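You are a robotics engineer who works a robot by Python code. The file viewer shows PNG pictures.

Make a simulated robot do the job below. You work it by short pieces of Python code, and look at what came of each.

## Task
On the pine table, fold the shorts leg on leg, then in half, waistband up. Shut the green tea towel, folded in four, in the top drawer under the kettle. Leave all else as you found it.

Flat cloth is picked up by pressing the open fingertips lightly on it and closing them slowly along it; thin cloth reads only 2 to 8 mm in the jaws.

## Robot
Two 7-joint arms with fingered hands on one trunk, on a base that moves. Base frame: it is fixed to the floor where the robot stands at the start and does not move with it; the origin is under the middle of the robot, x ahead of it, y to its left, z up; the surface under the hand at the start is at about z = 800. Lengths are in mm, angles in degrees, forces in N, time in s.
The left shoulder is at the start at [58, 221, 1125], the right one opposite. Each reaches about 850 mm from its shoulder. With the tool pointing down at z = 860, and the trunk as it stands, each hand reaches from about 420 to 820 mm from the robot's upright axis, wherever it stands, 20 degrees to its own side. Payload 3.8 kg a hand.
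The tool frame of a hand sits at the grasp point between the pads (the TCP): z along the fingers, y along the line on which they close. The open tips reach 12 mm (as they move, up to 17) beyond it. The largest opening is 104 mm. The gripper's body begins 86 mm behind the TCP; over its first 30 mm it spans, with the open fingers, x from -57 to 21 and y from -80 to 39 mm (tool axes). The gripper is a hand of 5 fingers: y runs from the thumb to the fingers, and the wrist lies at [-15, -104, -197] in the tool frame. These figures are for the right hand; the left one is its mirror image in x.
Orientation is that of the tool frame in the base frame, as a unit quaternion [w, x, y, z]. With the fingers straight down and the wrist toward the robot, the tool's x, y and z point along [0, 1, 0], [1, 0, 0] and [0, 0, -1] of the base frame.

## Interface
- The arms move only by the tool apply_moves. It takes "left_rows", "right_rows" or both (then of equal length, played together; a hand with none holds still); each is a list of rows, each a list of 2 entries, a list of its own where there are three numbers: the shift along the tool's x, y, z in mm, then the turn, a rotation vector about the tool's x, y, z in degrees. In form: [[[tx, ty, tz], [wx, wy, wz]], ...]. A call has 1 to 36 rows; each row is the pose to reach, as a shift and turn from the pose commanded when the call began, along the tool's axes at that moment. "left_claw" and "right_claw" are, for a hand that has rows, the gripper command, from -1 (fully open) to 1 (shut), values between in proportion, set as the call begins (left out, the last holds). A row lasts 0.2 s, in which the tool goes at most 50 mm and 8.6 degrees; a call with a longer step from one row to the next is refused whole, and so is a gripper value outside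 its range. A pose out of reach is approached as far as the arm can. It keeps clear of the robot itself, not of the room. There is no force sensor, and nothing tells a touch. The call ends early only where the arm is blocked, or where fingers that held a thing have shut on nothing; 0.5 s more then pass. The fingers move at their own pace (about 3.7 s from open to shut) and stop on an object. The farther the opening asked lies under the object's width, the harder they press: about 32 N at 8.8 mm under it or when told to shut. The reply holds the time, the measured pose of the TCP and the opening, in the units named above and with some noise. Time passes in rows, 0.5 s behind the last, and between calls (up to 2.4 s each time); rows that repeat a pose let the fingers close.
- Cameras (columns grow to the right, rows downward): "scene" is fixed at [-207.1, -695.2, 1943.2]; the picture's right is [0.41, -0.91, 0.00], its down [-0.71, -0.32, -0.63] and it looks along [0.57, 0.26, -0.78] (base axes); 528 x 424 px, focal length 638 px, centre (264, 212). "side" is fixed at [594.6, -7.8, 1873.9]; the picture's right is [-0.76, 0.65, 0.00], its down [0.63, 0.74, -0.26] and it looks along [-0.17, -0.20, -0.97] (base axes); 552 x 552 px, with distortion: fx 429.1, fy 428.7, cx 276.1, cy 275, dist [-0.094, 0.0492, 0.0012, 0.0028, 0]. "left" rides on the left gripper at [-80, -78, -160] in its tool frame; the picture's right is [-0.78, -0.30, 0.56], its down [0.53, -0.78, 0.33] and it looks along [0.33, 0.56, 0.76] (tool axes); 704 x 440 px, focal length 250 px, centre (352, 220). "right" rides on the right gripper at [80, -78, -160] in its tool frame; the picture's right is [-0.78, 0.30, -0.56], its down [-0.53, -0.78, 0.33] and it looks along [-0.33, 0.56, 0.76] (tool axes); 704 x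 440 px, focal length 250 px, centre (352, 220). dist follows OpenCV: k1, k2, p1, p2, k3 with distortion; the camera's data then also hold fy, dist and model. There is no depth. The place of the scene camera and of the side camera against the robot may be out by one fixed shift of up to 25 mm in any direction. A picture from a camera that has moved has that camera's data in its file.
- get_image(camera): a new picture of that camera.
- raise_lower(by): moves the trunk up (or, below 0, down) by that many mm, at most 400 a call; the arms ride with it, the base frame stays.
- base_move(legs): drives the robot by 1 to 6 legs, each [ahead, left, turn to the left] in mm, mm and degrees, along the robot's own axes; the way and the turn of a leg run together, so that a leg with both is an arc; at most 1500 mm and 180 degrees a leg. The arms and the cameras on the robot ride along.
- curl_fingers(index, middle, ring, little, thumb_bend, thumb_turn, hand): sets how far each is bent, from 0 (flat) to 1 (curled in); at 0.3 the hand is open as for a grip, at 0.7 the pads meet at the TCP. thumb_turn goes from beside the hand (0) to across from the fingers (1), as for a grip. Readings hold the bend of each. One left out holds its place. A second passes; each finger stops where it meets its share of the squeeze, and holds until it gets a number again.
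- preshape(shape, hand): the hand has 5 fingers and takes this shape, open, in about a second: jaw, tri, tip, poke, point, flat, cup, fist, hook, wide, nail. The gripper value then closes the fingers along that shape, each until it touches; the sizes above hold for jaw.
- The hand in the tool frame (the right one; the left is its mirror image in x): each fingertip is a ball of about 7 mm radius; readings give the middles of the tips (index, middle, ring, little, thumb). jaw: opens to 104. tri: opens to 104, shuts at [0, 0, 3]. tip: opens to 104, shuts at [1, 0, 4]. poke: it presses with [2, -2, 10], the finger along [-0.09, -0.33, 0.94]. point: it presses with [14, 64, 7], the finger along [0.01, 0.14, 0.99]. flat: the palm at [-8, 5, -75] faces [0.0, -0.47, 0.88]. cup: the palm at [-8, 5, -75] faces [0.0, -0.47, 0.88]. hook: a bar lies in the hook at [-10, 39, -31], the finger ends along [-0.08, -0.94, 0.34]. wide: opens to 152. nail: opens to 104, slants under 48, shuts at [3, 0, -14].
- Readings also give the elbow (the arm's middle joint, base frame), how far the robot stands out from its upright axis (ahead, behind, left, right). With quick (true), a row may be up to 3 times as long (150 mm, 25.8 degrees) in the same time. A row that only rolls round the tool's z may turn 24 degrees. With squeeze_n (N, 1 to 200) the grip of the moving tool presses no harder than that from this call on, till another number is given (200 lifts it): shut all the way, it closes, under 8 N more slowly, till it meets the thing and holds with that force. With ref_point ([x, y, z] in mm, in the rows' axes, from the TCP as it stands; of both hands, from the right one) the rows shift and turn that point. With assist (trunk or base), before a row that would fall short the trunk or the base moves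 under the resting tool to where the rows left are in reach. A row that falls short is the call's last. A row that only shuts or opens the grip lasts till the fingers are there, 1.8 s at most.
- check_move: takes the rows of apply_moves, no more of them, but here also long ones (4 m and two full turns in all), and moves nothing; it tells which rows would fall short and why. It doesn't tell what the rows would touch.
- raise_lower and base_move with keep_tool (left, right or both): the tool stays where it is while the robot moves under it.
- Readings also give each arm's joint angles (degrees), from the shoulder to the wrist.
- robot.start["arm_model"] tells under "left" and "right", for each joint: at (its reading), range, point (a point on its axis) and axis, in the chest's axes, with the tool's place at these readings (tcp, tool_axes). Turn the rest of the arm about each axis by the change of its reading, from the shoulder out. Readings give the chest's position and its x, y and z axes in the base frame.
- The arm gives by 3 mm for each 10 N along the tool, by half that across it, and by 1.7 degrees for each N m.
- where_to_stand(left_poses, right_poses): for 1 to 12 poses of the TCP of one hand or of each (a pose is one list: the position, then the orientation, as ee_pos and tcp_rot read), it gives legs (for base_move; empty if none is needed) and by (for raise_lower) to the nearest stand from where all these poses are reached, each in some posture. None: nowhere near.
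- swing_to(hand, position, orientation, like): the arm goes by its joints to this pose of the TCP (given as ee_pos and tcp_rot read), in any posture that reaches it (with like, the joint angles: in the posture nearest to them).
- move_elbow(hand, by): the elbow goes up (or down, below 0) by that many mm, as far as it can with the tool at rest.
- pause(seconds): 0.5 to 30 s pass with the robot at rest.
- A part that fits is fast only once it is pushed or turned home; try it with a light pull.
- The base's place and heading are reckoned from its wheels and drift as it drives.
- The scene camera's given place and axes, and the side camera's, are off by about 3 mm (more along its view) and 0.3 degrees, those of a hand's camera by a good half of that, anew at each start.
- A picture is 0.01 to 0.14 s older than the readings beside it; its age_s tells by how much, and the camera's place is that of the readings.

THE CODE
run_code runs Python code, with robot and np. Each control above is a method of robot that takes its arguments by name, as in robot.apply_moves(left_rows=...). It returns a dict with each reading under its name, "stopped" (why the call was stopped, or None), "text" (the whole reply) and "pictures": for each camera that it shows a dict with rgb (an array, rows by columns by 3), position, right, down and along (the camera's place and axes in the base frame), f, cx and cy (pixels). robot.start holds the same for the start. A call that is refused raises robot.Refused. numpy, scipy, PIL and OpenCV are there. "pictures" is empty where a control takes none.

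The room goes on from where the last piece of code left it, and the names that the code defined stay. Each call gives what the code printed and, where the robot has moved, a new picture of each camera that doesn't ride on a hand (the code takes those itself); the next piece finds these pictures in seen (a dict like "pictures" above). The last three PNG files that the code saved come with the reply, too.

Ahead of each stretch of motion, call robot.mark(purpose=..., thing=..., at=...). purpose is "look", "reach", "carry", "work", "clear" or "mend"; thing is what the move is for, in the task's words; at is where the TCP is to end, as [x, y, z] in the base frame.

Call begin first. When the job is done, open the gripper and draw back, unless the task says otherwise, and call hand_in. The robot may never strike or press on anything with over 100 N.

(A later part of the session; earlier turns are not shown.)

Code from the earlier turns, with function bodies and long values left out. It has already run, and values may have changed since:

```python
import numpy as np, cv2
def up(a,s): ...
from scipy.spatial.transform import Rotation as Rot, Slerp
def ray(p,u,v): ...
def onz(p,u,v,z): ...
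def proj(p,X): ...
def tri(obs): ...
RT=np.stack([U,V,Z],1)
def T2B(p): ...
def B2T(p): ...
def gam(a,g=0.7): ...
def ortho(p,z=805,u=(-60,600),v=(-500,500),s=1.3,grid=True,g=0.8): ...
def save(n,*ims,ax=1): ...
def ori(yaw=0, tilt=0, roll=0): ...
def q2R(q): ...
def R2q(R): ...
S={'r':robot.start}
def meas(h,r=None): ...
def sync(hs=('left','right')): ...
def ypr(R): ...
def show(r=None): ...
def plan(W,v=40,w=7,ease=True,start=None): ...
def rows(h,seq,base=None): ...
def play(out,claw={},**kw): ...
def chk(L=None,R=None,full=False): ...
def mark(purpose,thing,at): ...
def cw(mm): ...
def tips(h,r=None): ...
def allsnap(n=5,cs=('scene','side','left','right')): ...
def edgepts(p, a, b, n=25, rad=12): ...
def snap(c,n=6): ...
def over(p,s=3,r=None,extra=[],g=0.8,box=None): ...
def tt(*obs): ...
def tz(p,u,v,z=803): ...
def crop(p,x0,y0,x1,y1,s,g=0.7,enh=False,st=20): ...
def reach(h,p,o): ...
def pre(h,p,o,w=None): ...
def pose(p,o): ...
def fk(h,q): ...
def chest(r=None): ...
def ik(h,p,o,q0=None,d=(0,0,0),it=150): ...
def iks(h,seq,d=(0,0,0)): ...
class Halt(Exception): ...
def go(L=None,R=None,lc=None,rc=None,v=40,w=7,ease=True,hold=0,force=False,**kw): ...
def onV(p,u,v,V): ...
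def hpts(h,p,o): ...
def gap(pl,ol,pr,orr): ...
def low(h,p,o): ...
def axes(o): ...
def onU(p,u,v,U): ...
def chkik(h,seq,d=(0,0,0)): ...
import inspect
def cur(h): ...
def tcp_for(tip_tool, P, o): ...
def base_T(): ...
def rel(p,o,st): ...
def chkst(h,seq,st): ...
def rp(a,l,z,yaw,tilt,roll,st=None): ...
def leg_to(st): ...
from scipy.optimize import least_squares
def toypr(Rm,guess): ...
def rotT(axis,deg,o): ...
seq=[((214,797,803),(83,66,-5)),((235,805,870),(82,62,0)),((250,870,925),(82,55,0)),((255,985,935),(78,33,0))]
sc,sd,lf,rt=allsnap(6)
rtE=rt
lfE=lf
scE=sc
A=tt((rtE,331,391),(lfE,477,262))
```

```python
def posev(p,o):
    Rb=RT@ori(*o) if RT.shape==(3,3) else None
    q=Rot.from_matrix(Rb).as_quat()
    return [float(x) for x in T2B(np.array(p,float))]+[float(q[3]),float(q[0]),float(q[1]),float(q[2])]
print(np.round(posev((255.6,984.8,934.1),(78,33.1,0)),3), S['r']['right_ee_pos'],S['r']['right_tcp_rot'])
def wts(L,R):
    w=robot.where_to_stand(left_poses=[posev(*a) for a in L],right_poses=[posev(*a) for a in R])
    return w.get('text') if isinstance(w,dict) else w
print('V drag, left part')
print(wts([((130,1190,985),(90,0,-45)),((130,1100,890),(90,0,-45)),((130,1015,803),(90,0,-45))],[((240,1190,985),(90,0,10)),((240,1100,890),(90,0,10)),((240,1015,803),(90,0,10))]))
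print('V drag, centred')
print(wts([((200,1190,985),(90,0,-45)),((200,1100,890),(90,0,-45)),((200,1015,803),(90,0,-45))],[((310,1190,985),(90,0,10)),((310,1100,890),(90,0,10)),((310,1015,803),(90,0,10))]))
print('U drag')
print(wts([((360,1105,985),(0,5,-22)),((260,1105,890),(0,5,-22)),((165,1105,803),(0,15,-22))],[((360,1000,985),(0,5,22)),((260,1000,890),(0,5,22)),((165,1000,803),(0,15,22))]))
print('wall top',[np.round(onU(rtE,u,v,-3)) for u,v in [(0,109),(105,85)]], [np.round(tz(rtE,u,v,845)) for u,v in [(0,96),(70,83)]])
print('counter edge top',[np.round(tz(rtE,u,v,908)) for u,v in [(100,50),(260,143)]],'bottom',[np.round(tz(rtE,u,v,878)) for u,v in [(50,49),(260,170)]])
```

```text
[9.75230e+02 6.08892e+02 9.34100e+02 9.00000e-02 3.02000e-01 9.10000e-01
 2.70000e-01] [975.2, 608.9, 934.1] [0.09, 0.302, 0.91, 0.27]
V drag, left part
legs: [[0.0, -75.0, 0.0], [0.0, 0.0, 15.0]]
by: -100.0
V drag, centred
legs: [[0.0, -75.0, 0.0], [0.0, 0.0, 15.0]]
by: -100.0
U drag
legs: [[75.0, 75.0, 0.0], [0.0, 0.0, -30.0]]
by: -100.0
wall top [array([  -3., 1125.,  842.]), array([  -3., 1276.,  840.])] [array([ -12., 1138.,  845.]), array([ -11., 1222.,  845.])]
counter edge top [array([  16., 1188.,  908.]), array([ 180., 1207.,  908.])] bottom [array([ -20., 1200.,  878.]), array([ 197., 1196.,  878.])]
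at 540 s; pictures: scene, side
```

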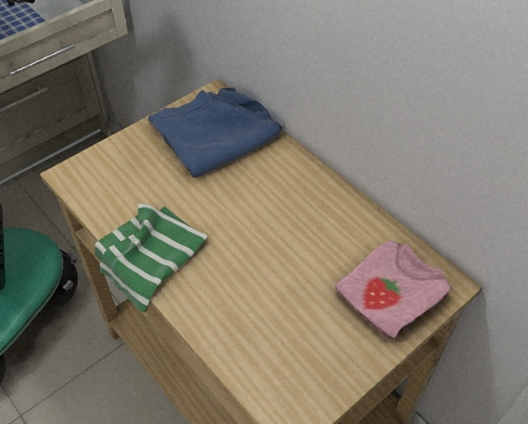

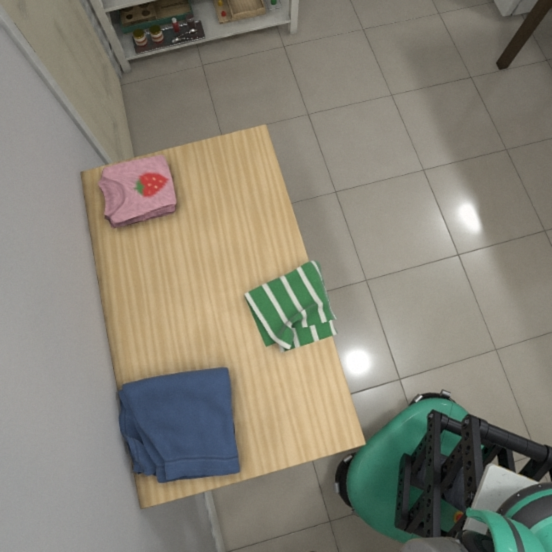

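```python
out=ik('left',np.array((-86.,1073,930)),(-5,60,0)); print(out)
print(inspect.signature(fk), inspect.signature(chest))
print(robot.start['arm_model']['left']['range'])
```

```text
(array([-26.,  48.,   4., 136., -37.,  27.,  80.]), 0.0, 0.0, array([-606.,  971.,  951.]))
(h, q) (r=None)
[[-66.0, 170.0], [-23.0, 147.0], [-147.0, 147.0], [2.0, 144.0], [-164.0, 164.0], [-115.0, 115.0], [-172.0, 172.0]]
at 540 s; pictures: none, as the robot has not moved
```

```python
o_=fk('left',np.array([-25.6, 43.2, 5.3, 136.1, -44.9, 29.0, 85.5])); print([np.round(x,2) if hasattr(x,'shape') else x for x in o_]); print(chest())
```

```text
[array([ 386.83,   99.75, -142.92]), array([[ 0.81,  0.14,  0.57],
       [ 0.57, -0.41, -0.71],
       [ 0.14,  0.9 , -0.41]]), array([[ 0.  , -1.  ,  0.  ],
       [ 0.9 , -0.  , -0.43],
       [ 0.31, -0.68,  0.66],
       [-0.21, -0.73, -0.65],
       [-0.87,  0.45, -0.22],
       [ 0.17, -0.14, -0.98],
       [-0.53,  0.82, -0.21]]), array([[ 3.9700e+01,  1.5220e+02,  2.0000e-01],
       [ 3.9710e+01,  2.2120e+02,  1.9000e-01],
       [ 1.2140e+01,  2.8118e+02, -5.7420e+01],
       [-2.4810e+01,  4.2307e+02, -2.0287e+02],
       [ 7.9570e+01,  3.9172e+02, -2.0169e+02],
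       [ 2.7333e+02,  2.9218e+02, -1.5368e+02],
       [ 3.0268e+02,  2.4722e+02, -1.4192e+02]])]
(array([ 424.5,  584.5, 1134.1]), array([[ 0.8843, -0.4436,  0.1454],
       [ 0.4377,  0.8962,  0.072 ],
       [-0.1622,  0.    ,  0.9868]]))
at 540 s; pictures: none, as the robot has not moved
```

```python
RNG=np.array(robot.start['arm_model']['left']['range'],float)
SAFE=np.array([[-60,165],[3,135],[-142,142],[20,140],[-158,158],[-95,95],[-166,166]],float)
def bestik(h,p,o,st=None,n=14,seed=0):
    if st is not None:
        b=base_T(); a=np.radians(b[2]-st[2]); Rz=Rot.from_euler('z',a).as_matrix()
        pp=np.r_[b[:2],0]+Rz@(np.array(p,float)-np.r_[st[:2],0]); Rt=Rz@ori(*o)
    else: pp=np.array(p,float); Rt=ori(*o)
    cp,cR=chest()
    pc=cR.T@(T2B(pp)-cp); Rc=cR.T@(RT@Rt)
    rs=np.random.RandomState(seed); best=None
    def res(q):
        f=fk(h,q); m=np.minimum(q-SAFE[:,0],SAFE[:,1]-q)
        return np.r_[(f[0]-pc),Rot.from_matrix(f[1].T@Rc).as_rotvec()*300,0.05*np.maximum(0,20-m)]
    for i in range(n):
        q0=np.array([rs.uniform(0,100),rs.uniform(10,70),rs.uniform(-120,0),rs.uniform(50,120),rs.uniform(-120,120),rs.uniform(-50,50),rs.uniform(-120,120)])
        s=least_squares(res,q0,bounds=(RNG[:,0],RNG[:,1]),max_nfev=60)
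        if best is None or s.cost<best.cost: best=s
    q=best.x; m=np.minimum(q-SAFE[:,0],SAFE[:,1]-q).min()
    return np.round(q).astype(int).tolist(), round(float(np.linalg.norm(res(q)[:6])),1), round(float(m))
print(bestik('left',(-86.3,1073.7,930),(-4.7,60,0.2),n=4))
for st in [(-190,670,66),(-200,660,58)]:
  for UL in (170,210):
    print('stand',st,'UL',UL)
    for P_ in [(1180,985),(1100,890),(1015,803)]:
        print('  L',P_,bestik('left',(UL,)+P_,(90,0,-45),st,n=6),' R',bestik('right',(UL+105,)+P_,(90,0,5),st,n=6))
```

```text
([76, 89, -109, 136, 57, 35, -1], 0.0, 4)
stand (-190, 670, 66) UL 170
  L (1180, 985) ([97, 18, -89, 93, 37, -62, 128], 0.0, 15)  R ([94, 47, -73, 77, 85, -65, 6], 0.0, 30)
  L (1100, 890) ([81, 15, -90, 100, 18, -70, 136], 0.0, 12)  R ([77, 63, -69, 97, 79, -55, 10], 0.0, 40)
  L (1015, 803) ([61, 9, -90, 100, -2, -75, 138], 0.0, 6)  R ([38, 72, -42, 109, 72, -46, 8], 0.0, 31)
stand (-190, 670, 66) UL 210
  L (1180, 985) ([97, 10, -90, 83, 38, -61, 127], 0.0, 7)  R ([87, 44, -60, 69, 80, -70, -3], 0.0, 25)
  L (1100, 890) ([82, 7, -90, 91, 19, -68, 136], 0.0, 4)  R ([73, 62, -62, 90, 82, -57, 1], 0.0, 38)
  L (1015, 803) ([63, 1, -90, 90, -1, -73, 138], 0.0, -2)  R ([68, 77, -75, 102, 85, -38, 0], 0.0, 38)
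stand (-200, 660, 58) UL 170
  L (1180, 985) ([74, 23, -63, 98, 24, -74, 113], 0.0, 20)  R ([84, 23, -49, 59, 67, -75, -5], 0.0, 20)
  L (1100, 890) ([72, 23, -80, 104, 13, -74, 132], 0.0, 20)  R ([81, 47, -71, 84, 80, -57, 4], 0.0, 38)
  L (1015, 803) ([63, 16, -90, 103, -1, -78, 142], 0.0, 13)  R ([62, 60, -65, 98, 74, -48, 4], 0.0, 42)
stand (-200, 660, 58) UL 210
  L (1180, 985) ([97, 20, -90, 88, 37, -63, 129], 0.0, 17)  R ([94, 26, -65, 49, 83, -68, -12], 0.0, 23)
  L (1100, 890) ([83, 16, -90, 95, 19, -70, 139], 0.0, 13)  R ([76, 44, -61, 76, 79, -61, -5], 0.0, 34)
  L (1015, 803) ([66, 9, -90, 94, 1, -75, 142], 0.0, 6)  R ([71, 61, -74, 91, 84, -44, -5], 0.0, 49)
at 540 s; pictures: none, as the robot has not moved
```

```python
from matplotlib.path import Path as _P
```

```text
Traceback (most recent call last):
  File "code197", line 1, in <module>
    from matplotlib.path import Path as _P
ModuleNotFoundError: No module named 'matplotlib'
at 540 s; pictures: none, as the robot has not moved
```

```python
FP=np.array([(240,0),(240,130),(225,230),(150,290),(70,275),(-233,135),(-380,70),(-380,-70),(-233,-135),(70,-275),(150,-290),(225,-230),(240,-130)],float)
TR=np.array([(175,140),(175,-140),(-150,-140),(-150,140)],float)
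def dens(Pg,n=12): return np.vstack([Pg[i]+(Pg[(i+1)%len(Pg)]-Pg[i])*np.linspace(0,1,n)[:,None] for i in range(len(Pg))])
def boxd(Q,u0,u1,v0,v1):
    return np.hypot(np.maximum(0,np.maximum(u0-Q[:,0],Q[:,0]-u1)),np.maximum(0,np.maximum(v0-Q[:,1],Q[:,1]-v1))).min()
def sweep(stands):
    out=[]
    for a,b in zip(stands[:-1],stands[1:]):
        a=np.array(a,float);b=np.array(b,float);th=np.radians(b[2]-a[2]);d=b[:2]-a[:2]
        m1=m2=1e9
        for s in np.linspace(0,1,31):
            k=s if abs(th)<1e-6 else np.sin(th*s/2)/np.sin(th/2)
            an=th*(s-1)/2; Rr=np.array([[np.cos(an),-np.sin(an)],[np.sin(an),np.cos(an)]])
            c=a[:2]+k*Rr@d; hd=np.radians(a[2])+th*s; Rh=np.array([[np.cos(hd),-np.sin(hd)],[np.sin(hd),np.cos(hd)]])
            m1=min(m1,boxd(dens(FP)@Rh.T+c,10,560,-451,451)); m2=min(m2,boxd(dens(TR)@Rh.T+c,-48,560,863,1250))
        out.append((round(m1),round(m2)))
    return out
b=tuple(base_T())
PU=(-490,320,-24)
print(sweep([b,PU]),sweep([b,(-420,590,30),PU]))
print(sweep([PU,(-200,660,58)]),sweep([PU,(-400,600,38),(-200,660,58)]))
for p,o in [((-20,118,790),(-45,72,0)),((-45,130,775),(-45,72,0)),((60,118,1040),(0,0,-45)),((20,118,900),(-35,40,-25))]: print('L',p,bestik('left',p,o,PU,n=6))
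for p,o in [((-20,10,790),(8,72,0)),((-50,10,775),(8,72,0)),((60,10,1040),(0,0,8))]: print('R',p,bestik('right',p,o,PU,n=6))
```

```text
[(0, 60)] [(76, 60), (123, 282)]
[(0, 78)] [(96, 264), (62, 78)]
L (-20, 118, 790) ([26, 32, -67, 93, -105, -53, 133], 0.0, 29)
L (-45, 130, 775) ([10, 26, -51, 94, 56, 45, -40], 0.0, 23)
L (60, 118, 1040) ([89, 47, -72, 115, 46, -65, 111], 0.0, 25)
L (20, 118, 900) ([65, 54, -82, 119, -21, -34, 108], 0.0, 21)
R (-20, 10, 790) ([12, 27, -30, 86, 14, 35, 11], 0.0, 24)
R (-50, 10, 775) ([25, 44, -59, 87, 53, 48, -12], 0.0, 41)
R (60, 10, 1040) ([94, 30, -64, 80, 73, -75, 26], 0.0, 20)
at 540 s; pictures: none, as the robot has not moved
```

```python
def leg(a,b):
    th=np.radians(b[2]-a[2]); d=np.array(b[:2],float)-np.array(a[:2],float)
    an=np.radians(a[2])+th/2; k=1 if abs(th)<1e-6 else (th/2)/np.sin(th/2)
    return [float(k*(np.cos(an)*d[0]+np.sin(an)*d[1])),float(k*(-np.sin(an)*d[0]+np.cos(an)*d[1])),float(np.degrees(th))]
M=(-420,595,31)
legs=[leg(base_T(),M),leg(M,PU)]; print(np.round(legs))
mark('reach','green tea towel',(-100,70,930))
r=robot.base_move(legs=legs); S['r']=r; sync()
print(r['stopped'], base_T())
show()
sc,sd,lf,rt=allsnap(6)
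rtF,lfF,sdF,scF=rt,lf,sd,sc
save('b',rt['rgb'],lf['rgb'],ax=0)
save('a',over(sd,4,box=(220,170,440,420)))
```

```text
[[-215.   19.  -20.]
 [ -90. -281.  -55.]]
None [-498.44598347  321.97380571  -25.5       ]
t 544.0 stopped None base [13.2, 321.8, -50.2] chest [26.9, 303.8, 1134.6]
  left [-112.3  247.1  929.6] [-81.   60.2   0.1] cmd [-112.3  247.1  929.6] w 56.3 J [-25.6, 43.1, 5.2, 136.0, -45.0, 29.0, 85.4] elb [-350.  717.  938.]
  right [-118. -106.  934.] [ 1.7 32.9 -0. ] cmd [-118. -106.  934.] w 41.0 J [-15.8, 121.2, -2.1, 127.9, 133.5, 23.9, -28.9] elb [-565. -172. 1252.]
at 544 s; pictures: scene, side, b.png, a.png
```

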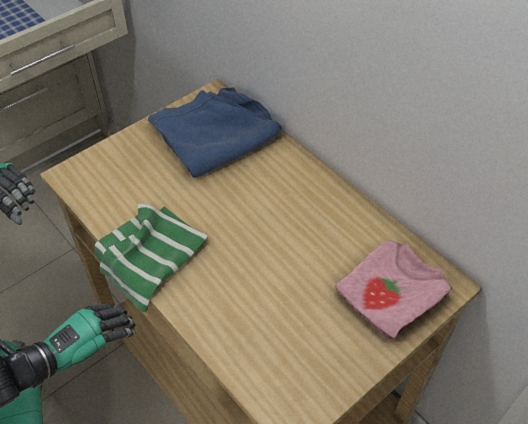

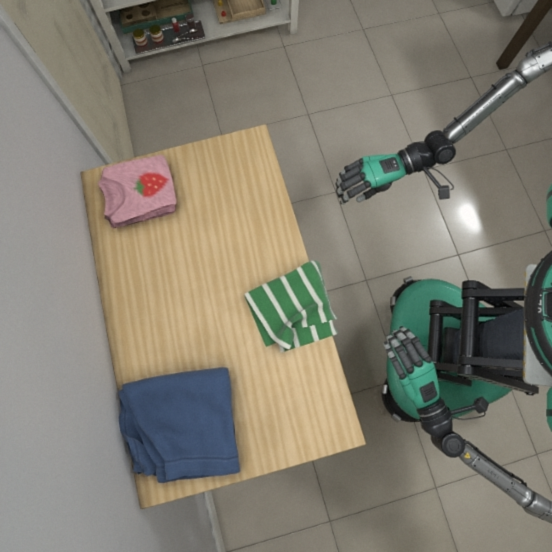

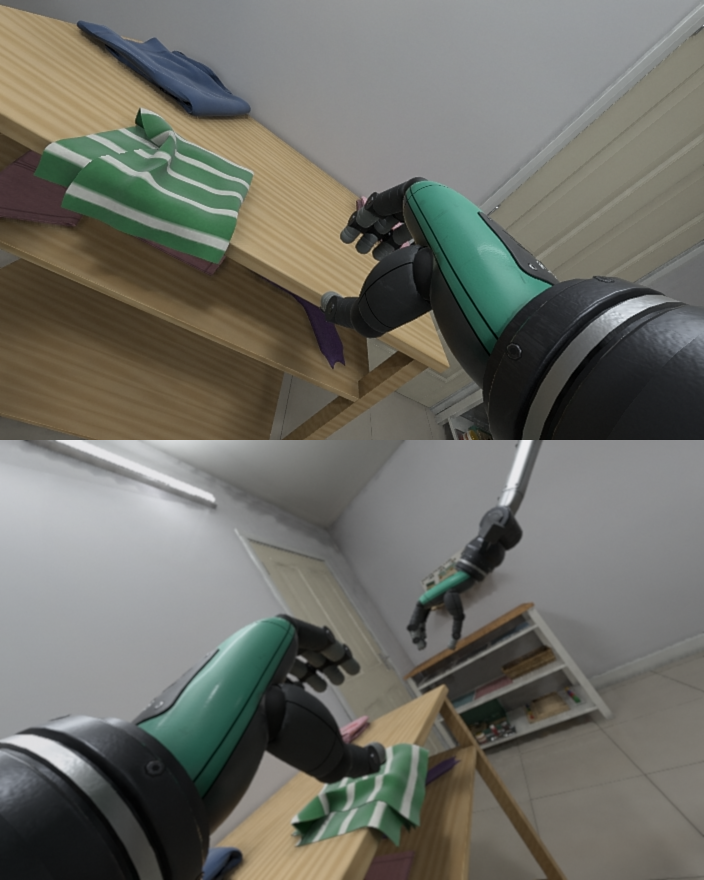

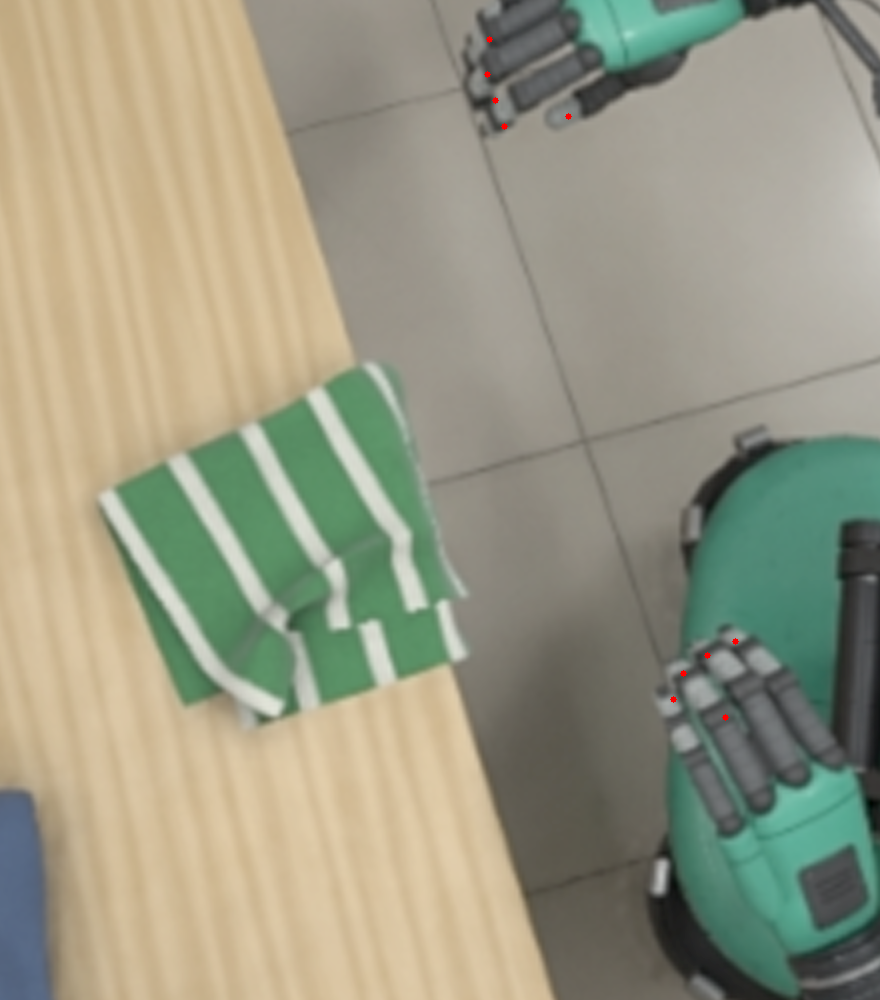

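```python
save('a',crop(rt,20,90,280,290,4))
save('b',crop(lf,280,290,450,420,6))
```

```text
at 544 s; pictures: a.png, b.png
```

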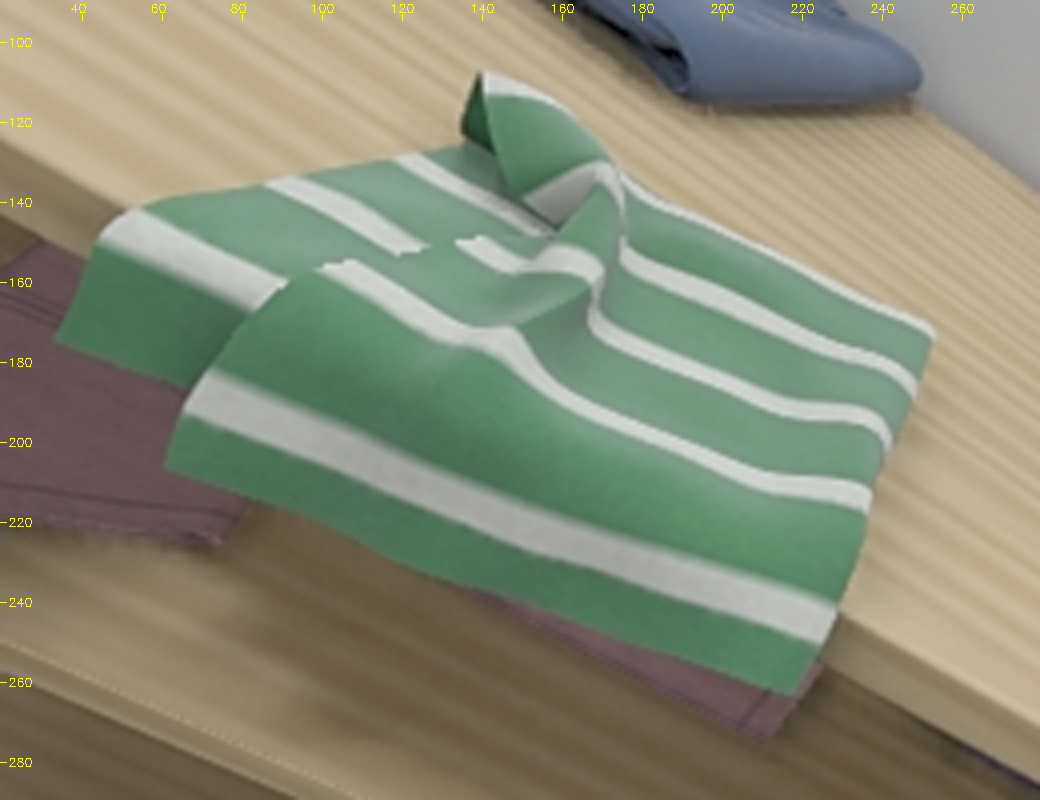

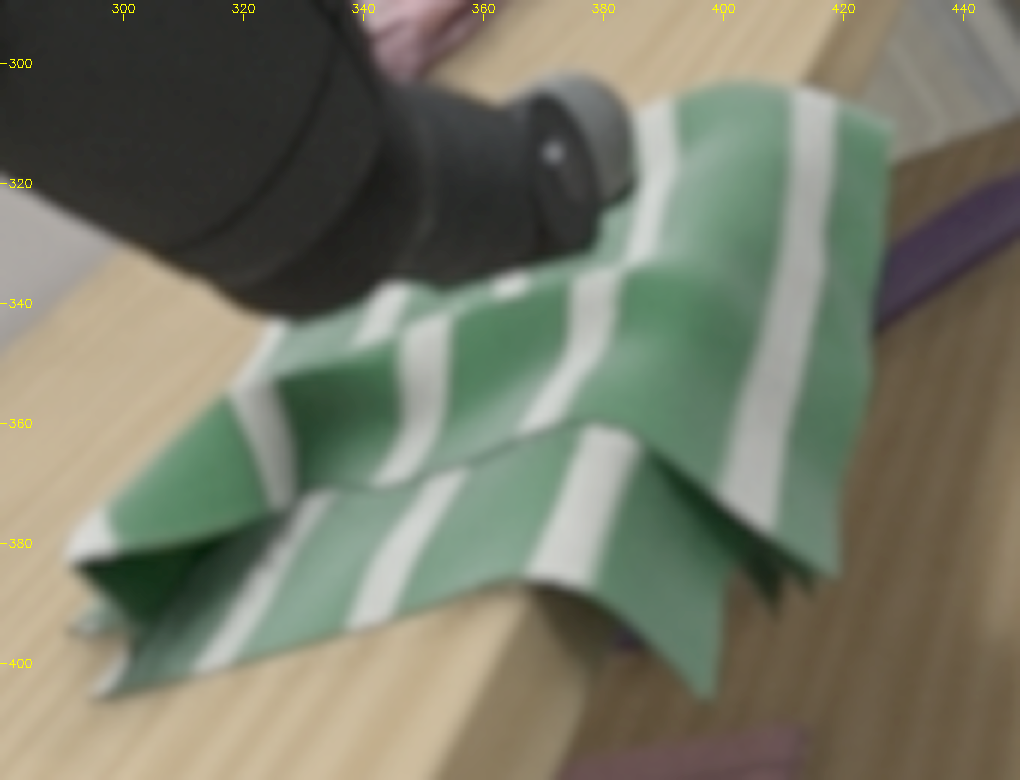

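```python
print('inner corner',tt((rt,33.5,174.5),(lf,398,406)))
print('outer corner',tt((rt,60.5,206.5),(lf,419.5,385.5)))
print('fold corner',tt((rt,218,263),(lf,428.5,310)))
print('fold stripe1',tt((rt,227,246),(lf,415,304.5)))
print('outer stripe1 L',tt((rt,69,187),(lf,404.5,375)))
print('outer stripe2 L',tt((rt,104,155),(lf,369.5,360.5)))
print('far flap corner',tt((rt,140,107),(lf,291,382)))
print('base corners',onV(lf,409,391,142),onV(lf,415,389,142))
print('table edge',[np.round(tz(rt,u,v,800)) for u,v in [(20,123),(280,271),(231,243)]],[np.round(tz(lf,u,v,800)) for u,v in [(352,419),(420,292)]])
print('edge lower',[np.round(onU(rt,u,v,6)) for u,v in [(280,283),(20,140)]])
```

```text
inner corner (array([ -7.9, 173.2, 763.2]), [0.2, 0.2])
outer corner (array([-21.3, 134.7, 754.3]), [0.3, 0.3])
fold corner (array([-12.5, -26.9, 775.6]), [1.3, 1.3])
fold stripe1 (array([  2.5, -23.8, 794.6]), [0.2, 0.2])
outer stripe1 L (array([-12.9, 138.8, 774.5]), [0.7, 0.7])
outer stripe2 L (array([ 22.4, 140.6, 806.1]), [0.4, 0.4])
far flap corner (array([128.8, 182.6, 831.7]), [1.5, 1.5])
base corners [ -8.65994942 142.         755.37097521] [-18.12554387 142.         756.0971419 ]
table edge [array([  8., 206., 800.]), array([  4., -99., 800.]), array([  5., -26., 800.])] [array([  5., 227., 800.]), array([ -2., -63., 800.])]
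edge lower [array([   6., -111.,  780.]), array([  6., 201., 783.])]
at 544 s; pictures: none, as the robot has not moved
```

```python
oL=(-45,80,0); oR=(8,80,0)
Lq=[((-100,200,860),(-62,70,0)),((-62,140,785),oL)]
Rq=[((-100,-50,860),(5,58,0)),((-60,4,792),oR)]
print(gap(np.array(Lq[-1][0],float),oL,np.array(Rq[-1][0],float),oR), gap(np.array((11,112,785.)),oL,np.array((12,12,792.)),oR))
mark('reach','green tea towel',(-62,140,785))
r=go(Lq,Rq,lc=cw(80),rc=cw(66),v=35)
show()
print(np.round([B2T(t) for t in tips('left')]));print(np.round([B2T(t) for t in tips('right')]))
sc,sd,lf,rt=allsnap(6)
save('b',rt['rgb'],lf['rgb'],ax=0)
```

```text
(97, 'cam', 'cam') (61, 'cam', 'cam')
Traceback (most recent call last):
  File "code202", line 6, in <module>
    r=go(Lq,Rq,lc=cw(80),rc=cw(66),v=35)
  File "code69", line 14, in go
    if 'short' in t: raise Halt('not moved: '+t[:500])
                     ^^^^^^^^^^^^^^^^^^^^^^^^^^^^^^^^^
Halt: not moved: right hand would fall short: row 5, 6, 7, 8 (row 5: joint 1, 2 at its end (1 is at the shoulder); short by 6.0 mm and 1.0 degrees; another posture of the arm reaches the last pose; with assist the robot looks for a place from which the rows are in reach)
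left fingertips at the last pose, as now bent (base frame): [[331.0, -38.0, 819.0], [347.0, -32.0, 819.0], [361.0, -22.0, 821.0], [370.0, -7.0, 825.0], [332.0, -23.0, 749.0]]
right fingertips at the last pose, as now bent (base frame): [[288.0,
at 544 s; pictures: scene, side
```

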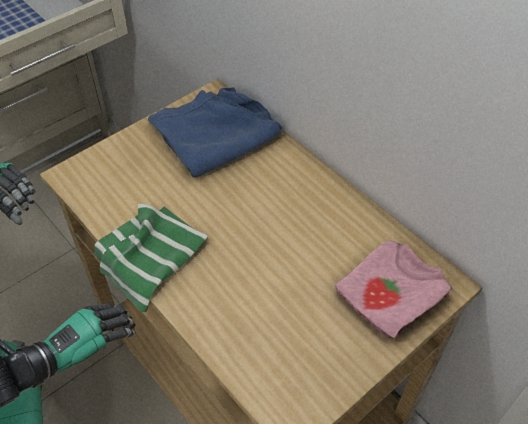

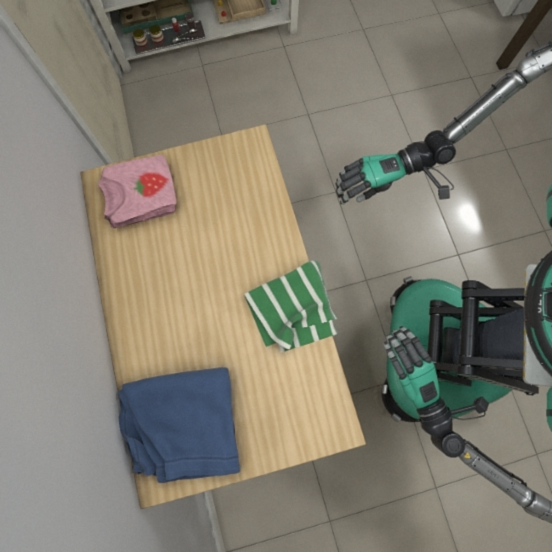

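```python
mark('reach','green tea towel',(-60,4,792))
r=robot.move_elbow(hand='right',by=-220); S['r']=r
show()
oR=(11,80,0)
Rq=[((-100,-50,860),(6,58,0)),((-60,2,792),oR)]
r=go(Lq,Rq,lc=cw(80),rc=cw(66),v=35)
show()
print(np.round([B2T(t) for t in tips('left')]));print(np.round([B2T(t) for t in tips('right')]))
sc,sd,lf,rt=allsnap(6)
save('b',rt['rgb'],lf['rgb'],ax=0)
```

```text
t 545.1 stopped None base [13.2, 321.8, -50.1] chest [25.4, 303.6, 1134.9]
  left [-112.9  246.6  929.9] [-81.1  60.    0.2] cmd [-112.3  247.1  929.6] w 56.3 J [-25.6, 43.1, 5.1, 135.9, -45.0, 29.1, 85.4] elb [-350.  717.  938.]
  right [-118.4 -106.8  933.8] [ 1.4 32.9  0.2] cmd [-118. -106.  934.] w 41.0 J [-17.3, 105.1, 5.3, 127.8, 160.2, 15.5, -66.5] elb [-604. -186. 1186.]
Traceback (most recent call last):
  File "code203", line 6, in <module>
    r=go(Lq,Rq,lc=cw(80),rc=cw(66),v=35)
  File "code69", line 14, in go
    if 'short' in t: raise Halt('not moved: '+t[:500])
                     ^^^^^^^^^^^^^^^^^^^^^^^^^^^^^^^^^
Halt: not moved: right hand would fall short: row 5, 6, 7, 8 (row 5: joint 1, 2 at its end (1 is at the shoulder); short by 5.0 mm and 1.0 degrees; another posture of the arm reaches the last pose; with assist the robot looks for a place from which the rows are in reach)
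left fingertips at the last pose, as now bent (base frame): [[331.0, -38.0, 819.0], [347.0, -32.0, 819.0], [361.0, -22.0, 821.0], [370.0, -7.0, 825.0], [332.0, -23.0, 749.0]]
right fingertips at the last pose, as now bent (base frame): [[287.0,
at 545 s; pictures: scene, side
```

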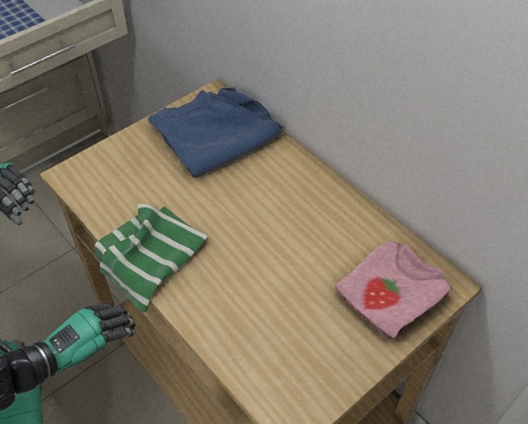

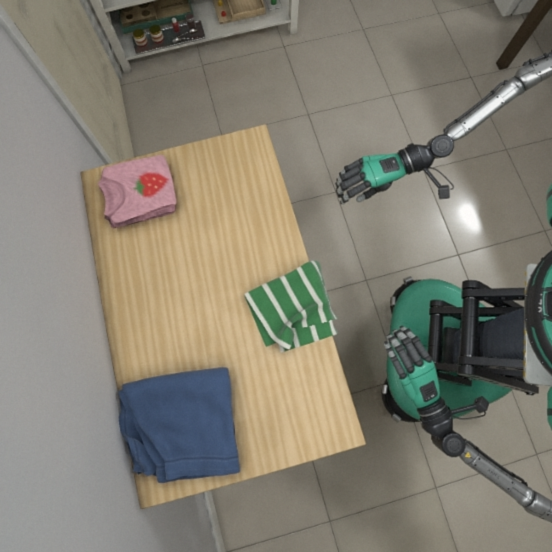

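```python
def toolT(h,q):
    cp,cR=chest(); f=fk(h,np.array(q,float)); return B2T(cp+cR@f[0]), RT.T@cR@f[1], B2T(cp+cR@f[3][3])
q0=np.array(S['r']['right_joint angles'])
goal=((-75,-2,795),(11,80,0))
q1,e,m=bestik('right',*goal,n=10); print(q1,e,m)
for q1 in (q1,ik('right',np.array(goal[0],float),goal[1],q0=np.array([25,50,-59,90,53,48,-12.]))[0]):
  print(q1)
  for s in np.linspace(0,1,9):
    p,Rm,el=toolT('right',q0+(np.array(q1)-q0)*s); print(round(s,2),np.round(p),np.round(Rm[:,2],2),'cam',np.round(p+Rm@np.array([80,-78,-160.])))
```

```text
[31, 46, -68, 84, 51, 61, -6] 0.0 34
[31, 46, -68, 84, 51, 61, -6]
0.0 [-119. -107.  934.] [ 0.54  0.01 -0.84] cam [-273.  -31. 1026.]
0.12 [-124. -185.  926.] [ 0.62 -0.12 -0.78] cam [-270.  -78.  999.]
0.25 [-136. -240.  909.] [ 0.67 -0.24 -0.71] cam [-271. -111.  964.]
0.38 [-144. -267.  885.] [ 0.71 -0.31 -0.63] cam [-273. -126.  924.]
0.5 [-142. -266.  859.] [ 0.76 -0.33 -0.55] cam [-272. -122.  882.]
0.62 [-129. -237.  835.] [ 0.83 -0.31 -0.46] cam [-267.  -99.  842.]
0.75 [-108. -182.  816.] [ 0.91 -0.21 -0.37] cam [-261.  -61.  805.]
0.88 [ -86. -102.  805.] [ 0.96 -0.05 -0.26] cam [-256.  -12.  775.]
1.0 [-74.  -5. 801.] [ 0.97  0.19 -0.16] cam [-257.   40.  749.]
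[ 21.  42. -54.  84.  40.  56.  -0.]
0.0 [-119. -107.  934.] [ 0.54  0.01 -0.84] cam [-273.  -31. 1026.]
0.12 [-121. -181.  929.] [ 0.63 -0.12 -0.77] cam [-270.  -76. 1000.]
0.25 [-131. -234.  916.] [ 0.69 -0.22 -0.69] cam [-271. -109.  968.]
0.38 [-139. -262.  895.] [ 0.74 -0.29 -0.61] cam [-274. -125.  929.]
0.5 [-139. -262.  869.] [ 0.79 -0.31 -0.53] cam [-274. -122.  887.]
0.62 [-129. -234.  843.] [ 0.85 -0.28 -0.44] cam [-272. -101.  845.]
0.75 [-111. -180.  820.] [ 0.92 -0.19 -0.35] cam [-267.  -63.  806.]
0.88 [ -91. -100.  804.] [ 0.96 -0.03 -0.26] cam [-262.  -12.  773.]
1.0 [-78.  -1. 794.] [ 0.97  0.19 -0.17] cam [-261.   45.  746.]
at 545 s; pictures: none, as the robot has not moved
```

```python
pv=posev((-85,-15,797),(11,80,0))
mark('reach','green tea towel',(-85,-15,797))
try:
    r=robot.swing_to(hand='right',position=pv[:3],orientation=pv[3:],like=[28,48,-64,88,50,60,-6]); S['r']=r; sync()
except robot.Refused as e: print('refused',e); raise
show()
mark('reach','green tea towel',(-62,140,785))
r=go(Lq,[((-72,-6,794),oR),((-60,2,792),oR)],lc=cw(80),rc=cw(66),v=35)
show()
print(np.round([B2T(t) for t in tips('left')]));print(np.round([B2T(t) for t in tips('right')]))
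sc,sd,lf,rt=allsnap(6)
save('b',rt['rgb'],lf['rgb'],ax=0)
```

```text
refused it found no way there; nothing moved
Traceback (most recent call last):
  File "code205", line 4, in <module>
    r=robot.swing_to(hand='right',position=pv[:3],orientation=pv[3:],like=[28,48,-64,88,50,60,-6]); S['r']=r; sync()
Refused: it found no way there; nothing moved
at 545 s; pictures: scene, side
```

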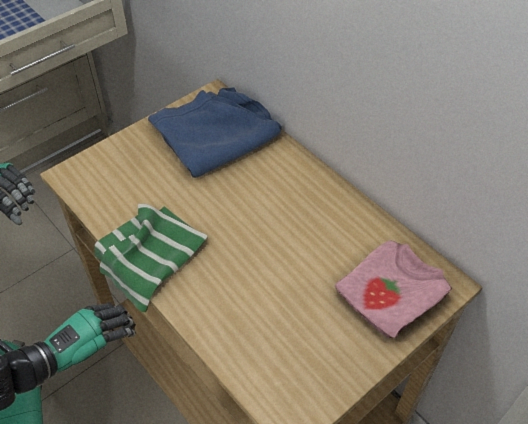

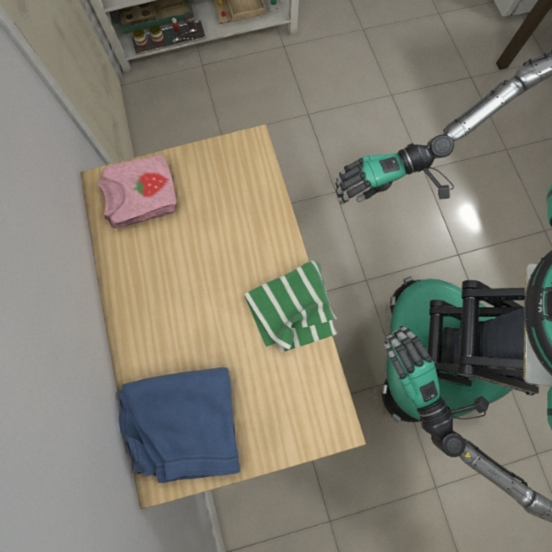

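```python
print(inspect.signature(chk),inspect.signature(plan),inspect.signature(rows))
cands={
 'A':[((-110,-150,900),(0,58,0)),((-90,-110,830),(5,75,0)),((-60,2,792),oR)],
 'B':[((-125,-190,915),(-8,45,5)),((-125,-200,850),(-10,62,8)),((-90,-100,805),(0,76,3)),((-60,2,792),oR)],
 'C':[((-100,-100,930),(5,60,0)),((-80,-50,860),(8,75,0)),((-60,2,792),oR)],
 'D':[((-80,-110,900),(-15,50,0)),((-70,-60,840),(-10,70,0)),((-60,2,792),oR)],
 'E':[((-110,-110,860),(-10,35,0)),((-90,-60,800),(-5,55,0)),((-60,2,792),oR)],
}
for k_,s_ in cands.items():
    try: t_=chk(None,s_)
    except Exception as e: t_=repr(e)
    print(k_,str(t_)[:330])
```

```text
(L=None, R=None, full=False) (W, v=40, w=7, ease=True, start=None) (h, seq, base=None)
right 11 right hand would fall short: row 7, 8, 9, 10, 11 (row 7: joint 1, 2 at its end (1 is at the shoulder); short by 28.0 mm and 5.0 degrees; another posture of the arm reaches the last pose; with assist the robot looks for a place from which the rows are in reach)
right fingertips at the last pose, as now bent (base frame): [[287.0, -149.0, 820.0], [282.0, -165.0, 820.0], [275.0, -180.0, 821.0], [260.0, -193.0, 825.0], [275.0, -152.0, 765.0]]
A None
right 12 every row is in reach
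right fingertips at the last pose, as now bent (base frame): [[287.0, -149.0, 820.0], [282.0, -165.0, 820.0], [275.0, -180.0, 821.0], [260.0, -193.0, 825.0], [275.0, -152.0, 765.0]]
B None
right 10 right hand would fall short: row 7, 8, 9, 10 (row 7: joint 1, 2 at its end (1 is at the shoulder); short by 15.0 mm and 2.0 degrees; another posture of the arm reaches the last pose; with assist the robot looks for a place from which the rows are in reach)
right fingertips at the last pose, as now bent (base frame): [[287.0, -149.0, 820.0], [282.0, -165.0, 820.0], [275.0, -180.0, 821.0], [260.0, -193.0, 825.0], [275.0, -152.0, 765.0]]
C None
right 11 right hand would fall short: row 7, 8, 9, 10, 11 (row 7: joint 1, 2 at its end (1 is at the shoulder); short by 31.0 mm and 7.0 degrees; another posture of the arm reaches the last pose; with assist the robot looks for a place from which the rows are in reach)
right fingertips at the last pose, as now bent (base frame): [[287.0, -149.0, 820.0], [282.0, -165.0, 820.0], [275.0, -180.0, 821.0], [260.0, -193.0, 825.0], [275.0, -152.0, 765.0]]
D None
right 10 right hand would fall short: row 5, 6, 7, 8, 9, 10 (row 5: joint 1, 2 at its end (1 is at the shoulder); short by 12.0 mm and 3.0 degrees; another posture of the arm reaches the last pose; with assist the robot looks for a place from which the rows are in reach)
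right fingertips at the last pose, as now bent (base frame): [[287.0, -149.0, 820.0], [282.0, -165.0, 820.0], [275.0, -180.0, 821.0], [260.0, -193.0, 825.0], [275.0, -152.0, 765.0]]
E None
at 545 s; pictures: scene, side
```

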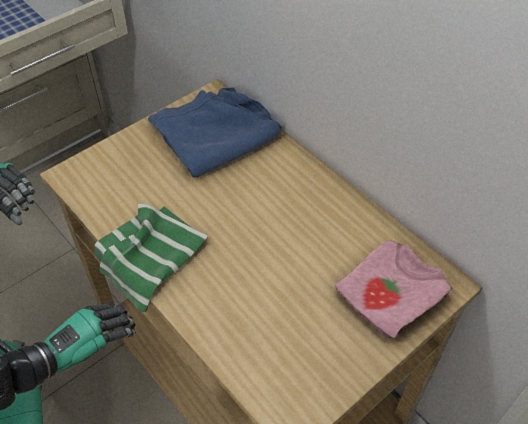

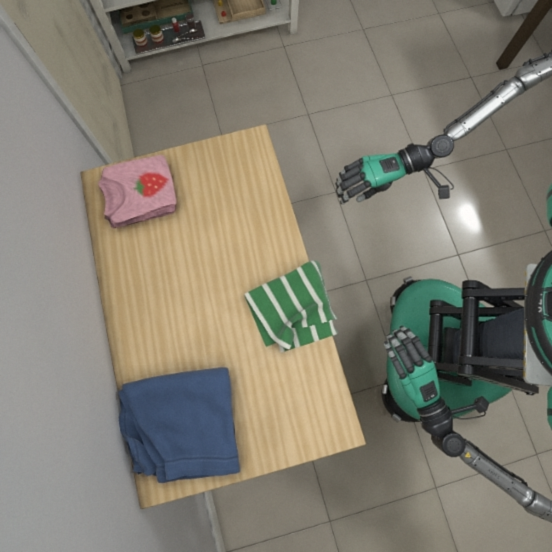

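```python
Lq=[((-108,225,897),(-72,65,0)),((-100,200,860),(-62,70,0)),((-82,168,818),(-52,76,0)),((-62,140,785),oL)]
mark('reach','green tea towel',(-60,2,792))
r=go(Lq,cands['B'],lc=cw(80),rc=cw(66),v=35)
show()
print(np.round([B2T(t) for t in tips('left')]));print(np.round([B2T(t) for t in tips('right')]))
sc,sd,lf,rt=allsnap(6)
save('b',rt['rgb'],lf['rgb'],ax=0)
```

```text
t 550.5 stopped None base [13.2, 321.8, -50.1] chest [25.7, 303.3, 1134.4]
  left [-62.1 140.2 785. ] [-45.7  80.1   0.8] cmd [-62. 140. 785.] w 80.4 J [-4.5, 12.5, -30.9, 91.0, 18.9, 45.8, -16.6] elb [-369.  556.  842.]
  right [-6.130e+01  7.000e-01  7.929e+02] [ 9.9 80.2  1.3] cmd [-60.   2. 792.] w 64.8 J [21.9, 38.9, -52.2, 81.3, 37.0, 54.7, 1.3] elb [-545.  -86.  896.]
[[-57. 127. 830.]
 [-46. 139. 830.]
 [-36. 154. 832.]
 [-36. 173. 832.]
 [-66. 144. 737.]]
[[-52.   9. 832.]
 [-49.  -8. 832.]
 [-48. -25. 833.]
 [-58. -43. 836.]
 [-66.   0. 752.]]
at 551 s; pictures: scene, side, b.png
```

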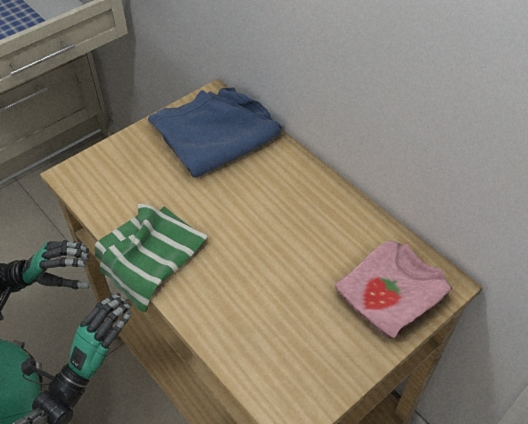

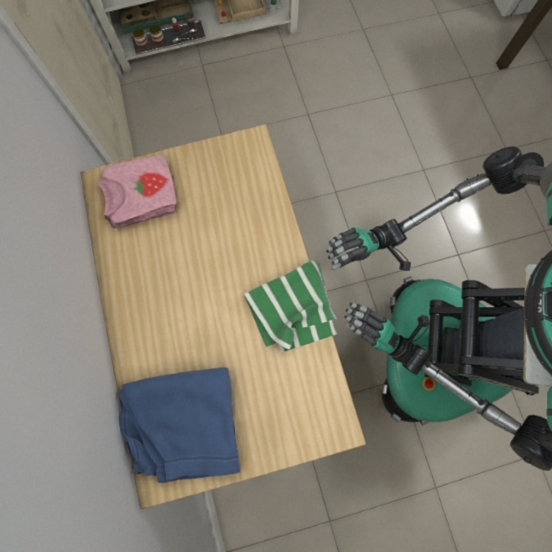

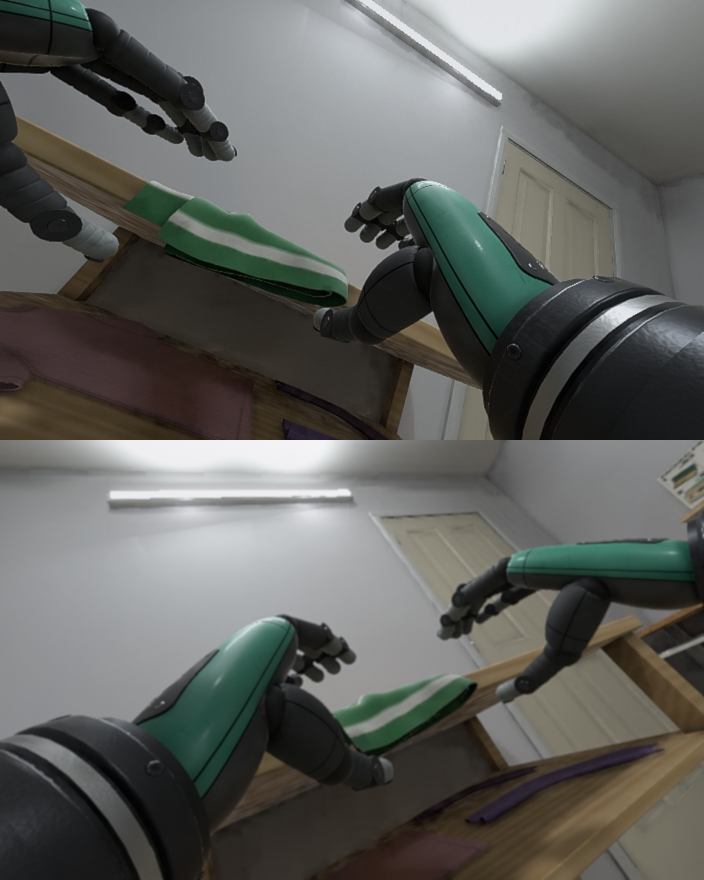

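```python
save('a',crop(rt,110,160,380,340,3.8,g=0.5))
save('b',crop(lf,320,210,520,370,5,g=0.5))
```

```text
at 551 s; pictures: a.png, b.png
```

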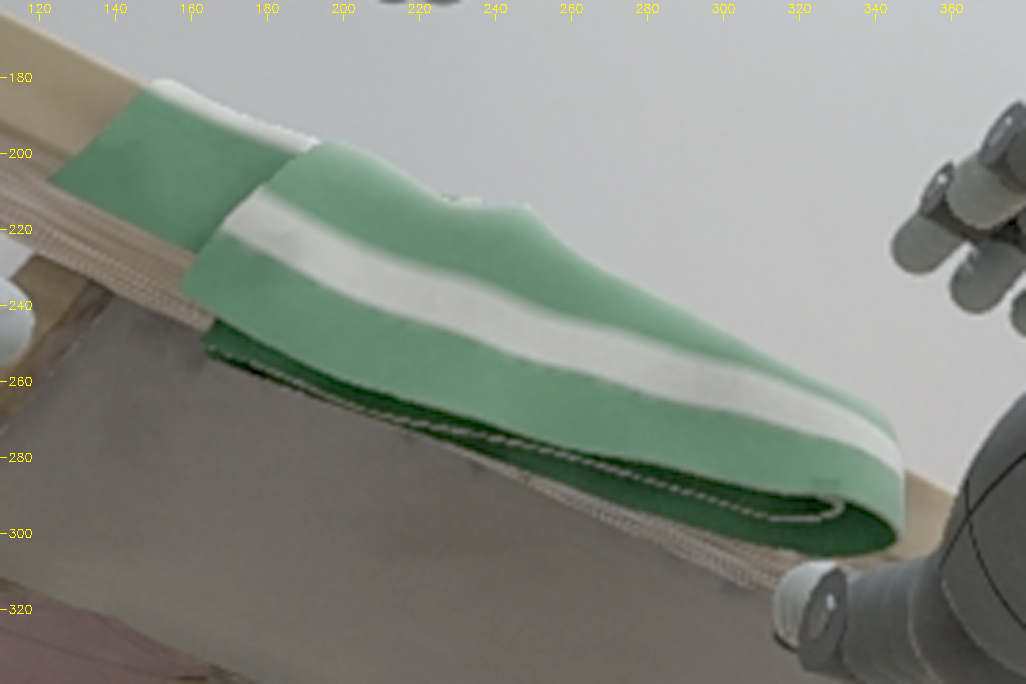

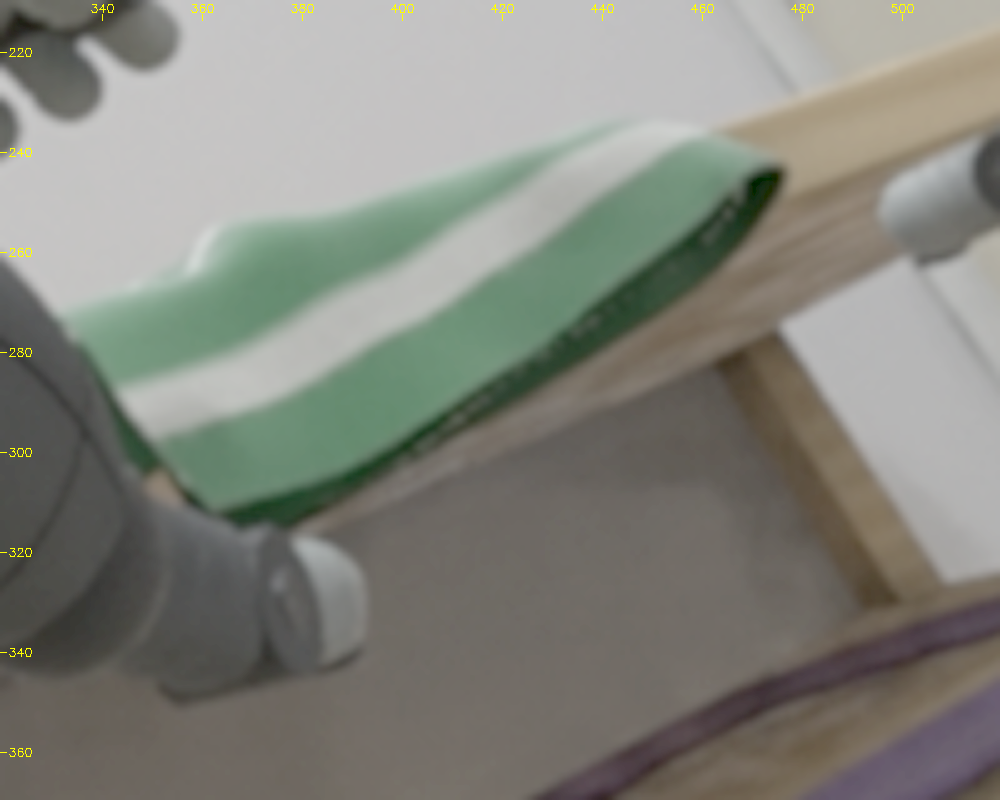

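```python
print('fold apex',tt((rt,347,300),(lf,476,243)))
print('inner apex',tt((rt,331,293),(lf,469,246)))
print('base corner',tt((rt,163.5,253),(lfF,409,391)), 'outer corner',tt((rt,158,235),(lfF,419.5,385.5)))
for u,v in [(320,305),(300,301),(270,291),(200,268)]:
    best=None
    print((u,v),[np.round(onU(rt,u,v,U_)).tolist() for U_ in (0,-8)])
print('table lower edge',[np.round(onU(rt,u,v,5)) for u,v in [(112,190),(360,307)]],[np.round(onU(lf,u,v,5)) for u,v in [(490,245),(515,237)]])
```

```text
fold apex (array([ -7.8, -26.6, 779.7]), [0.2, 0.2])
inner apex (array([-15.5,  -7.7, 777.9]), [0.3, 0.3])
base corner (array([ -0.8, 132. , 748.6]), [0.1, 0.1]) outer corner (array([-22.9, 136.2, 756.8]), [1.4, 1.4])
(320, 305) [[0.0, -6.0, 765.0], [-8.0, -5.0, 765.0]]
(300, 301) [[0.0, 13.0, 761.0], [-8.0, 14.0, 760.0]]
(270, 291) [[0.0, 41.0, 758.0], [-8.0, 41.0, 757.0]]
(200, 268) [[0.0, 102.0, 750.0], [-8.0, 100.0, 750.0]]
table lower edge [array([  5., 198., 776.]), array([  5., -46., 781.])] [array([  5., -57., 774.]), array([   5., -102.,  771.])]
at 551 s; pictures: none, as the robot has not moved
```

```python
mark('reach','green tea towel',(16,109,783))
r=go([((-25,120,783),oL),((16,109,783),oL)],[((-22,10,790),oR),((18,14,790),oR)],rc=cw(72),v=16)
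show()
print(np.round(B2T(tips('left')[4])),np.round(B2T(tips('right')[4])))
sc,sd,lf,rt=allsnap(3)
save('a',crop(rt,180,130,440,380,3,g=0.5),crop(lf,290,170,550,420,3,g=0.5))
```

```text
t 553.0 stopped None base [13.2, 321.8, -50.1] chest [25.7, 303.3, 1134.4]
  left [ 15.1 109.1 782.9] [-45.7  80.1   0.8] cmd [ 16. 109. 783.] w 80.4 J [9.5, 9.4, -30.2, 77.6, 19.3, 44.5, -11.7] elb [-311.  512.  838.]
  right [ 17.2  12.4 791.4] [ 9.5 80.2  1.6] cmd [ 18.  14. 790.] w 71.3 J [32.6, 26.6, -54.5, 65.7, 33.8, 53.1, 5.1] elb [-474.  -57.  885.]
[ 11. 113. 735.] [ 13.  11. 747.]
at 553 s; pictures: scene, side, a.png
```

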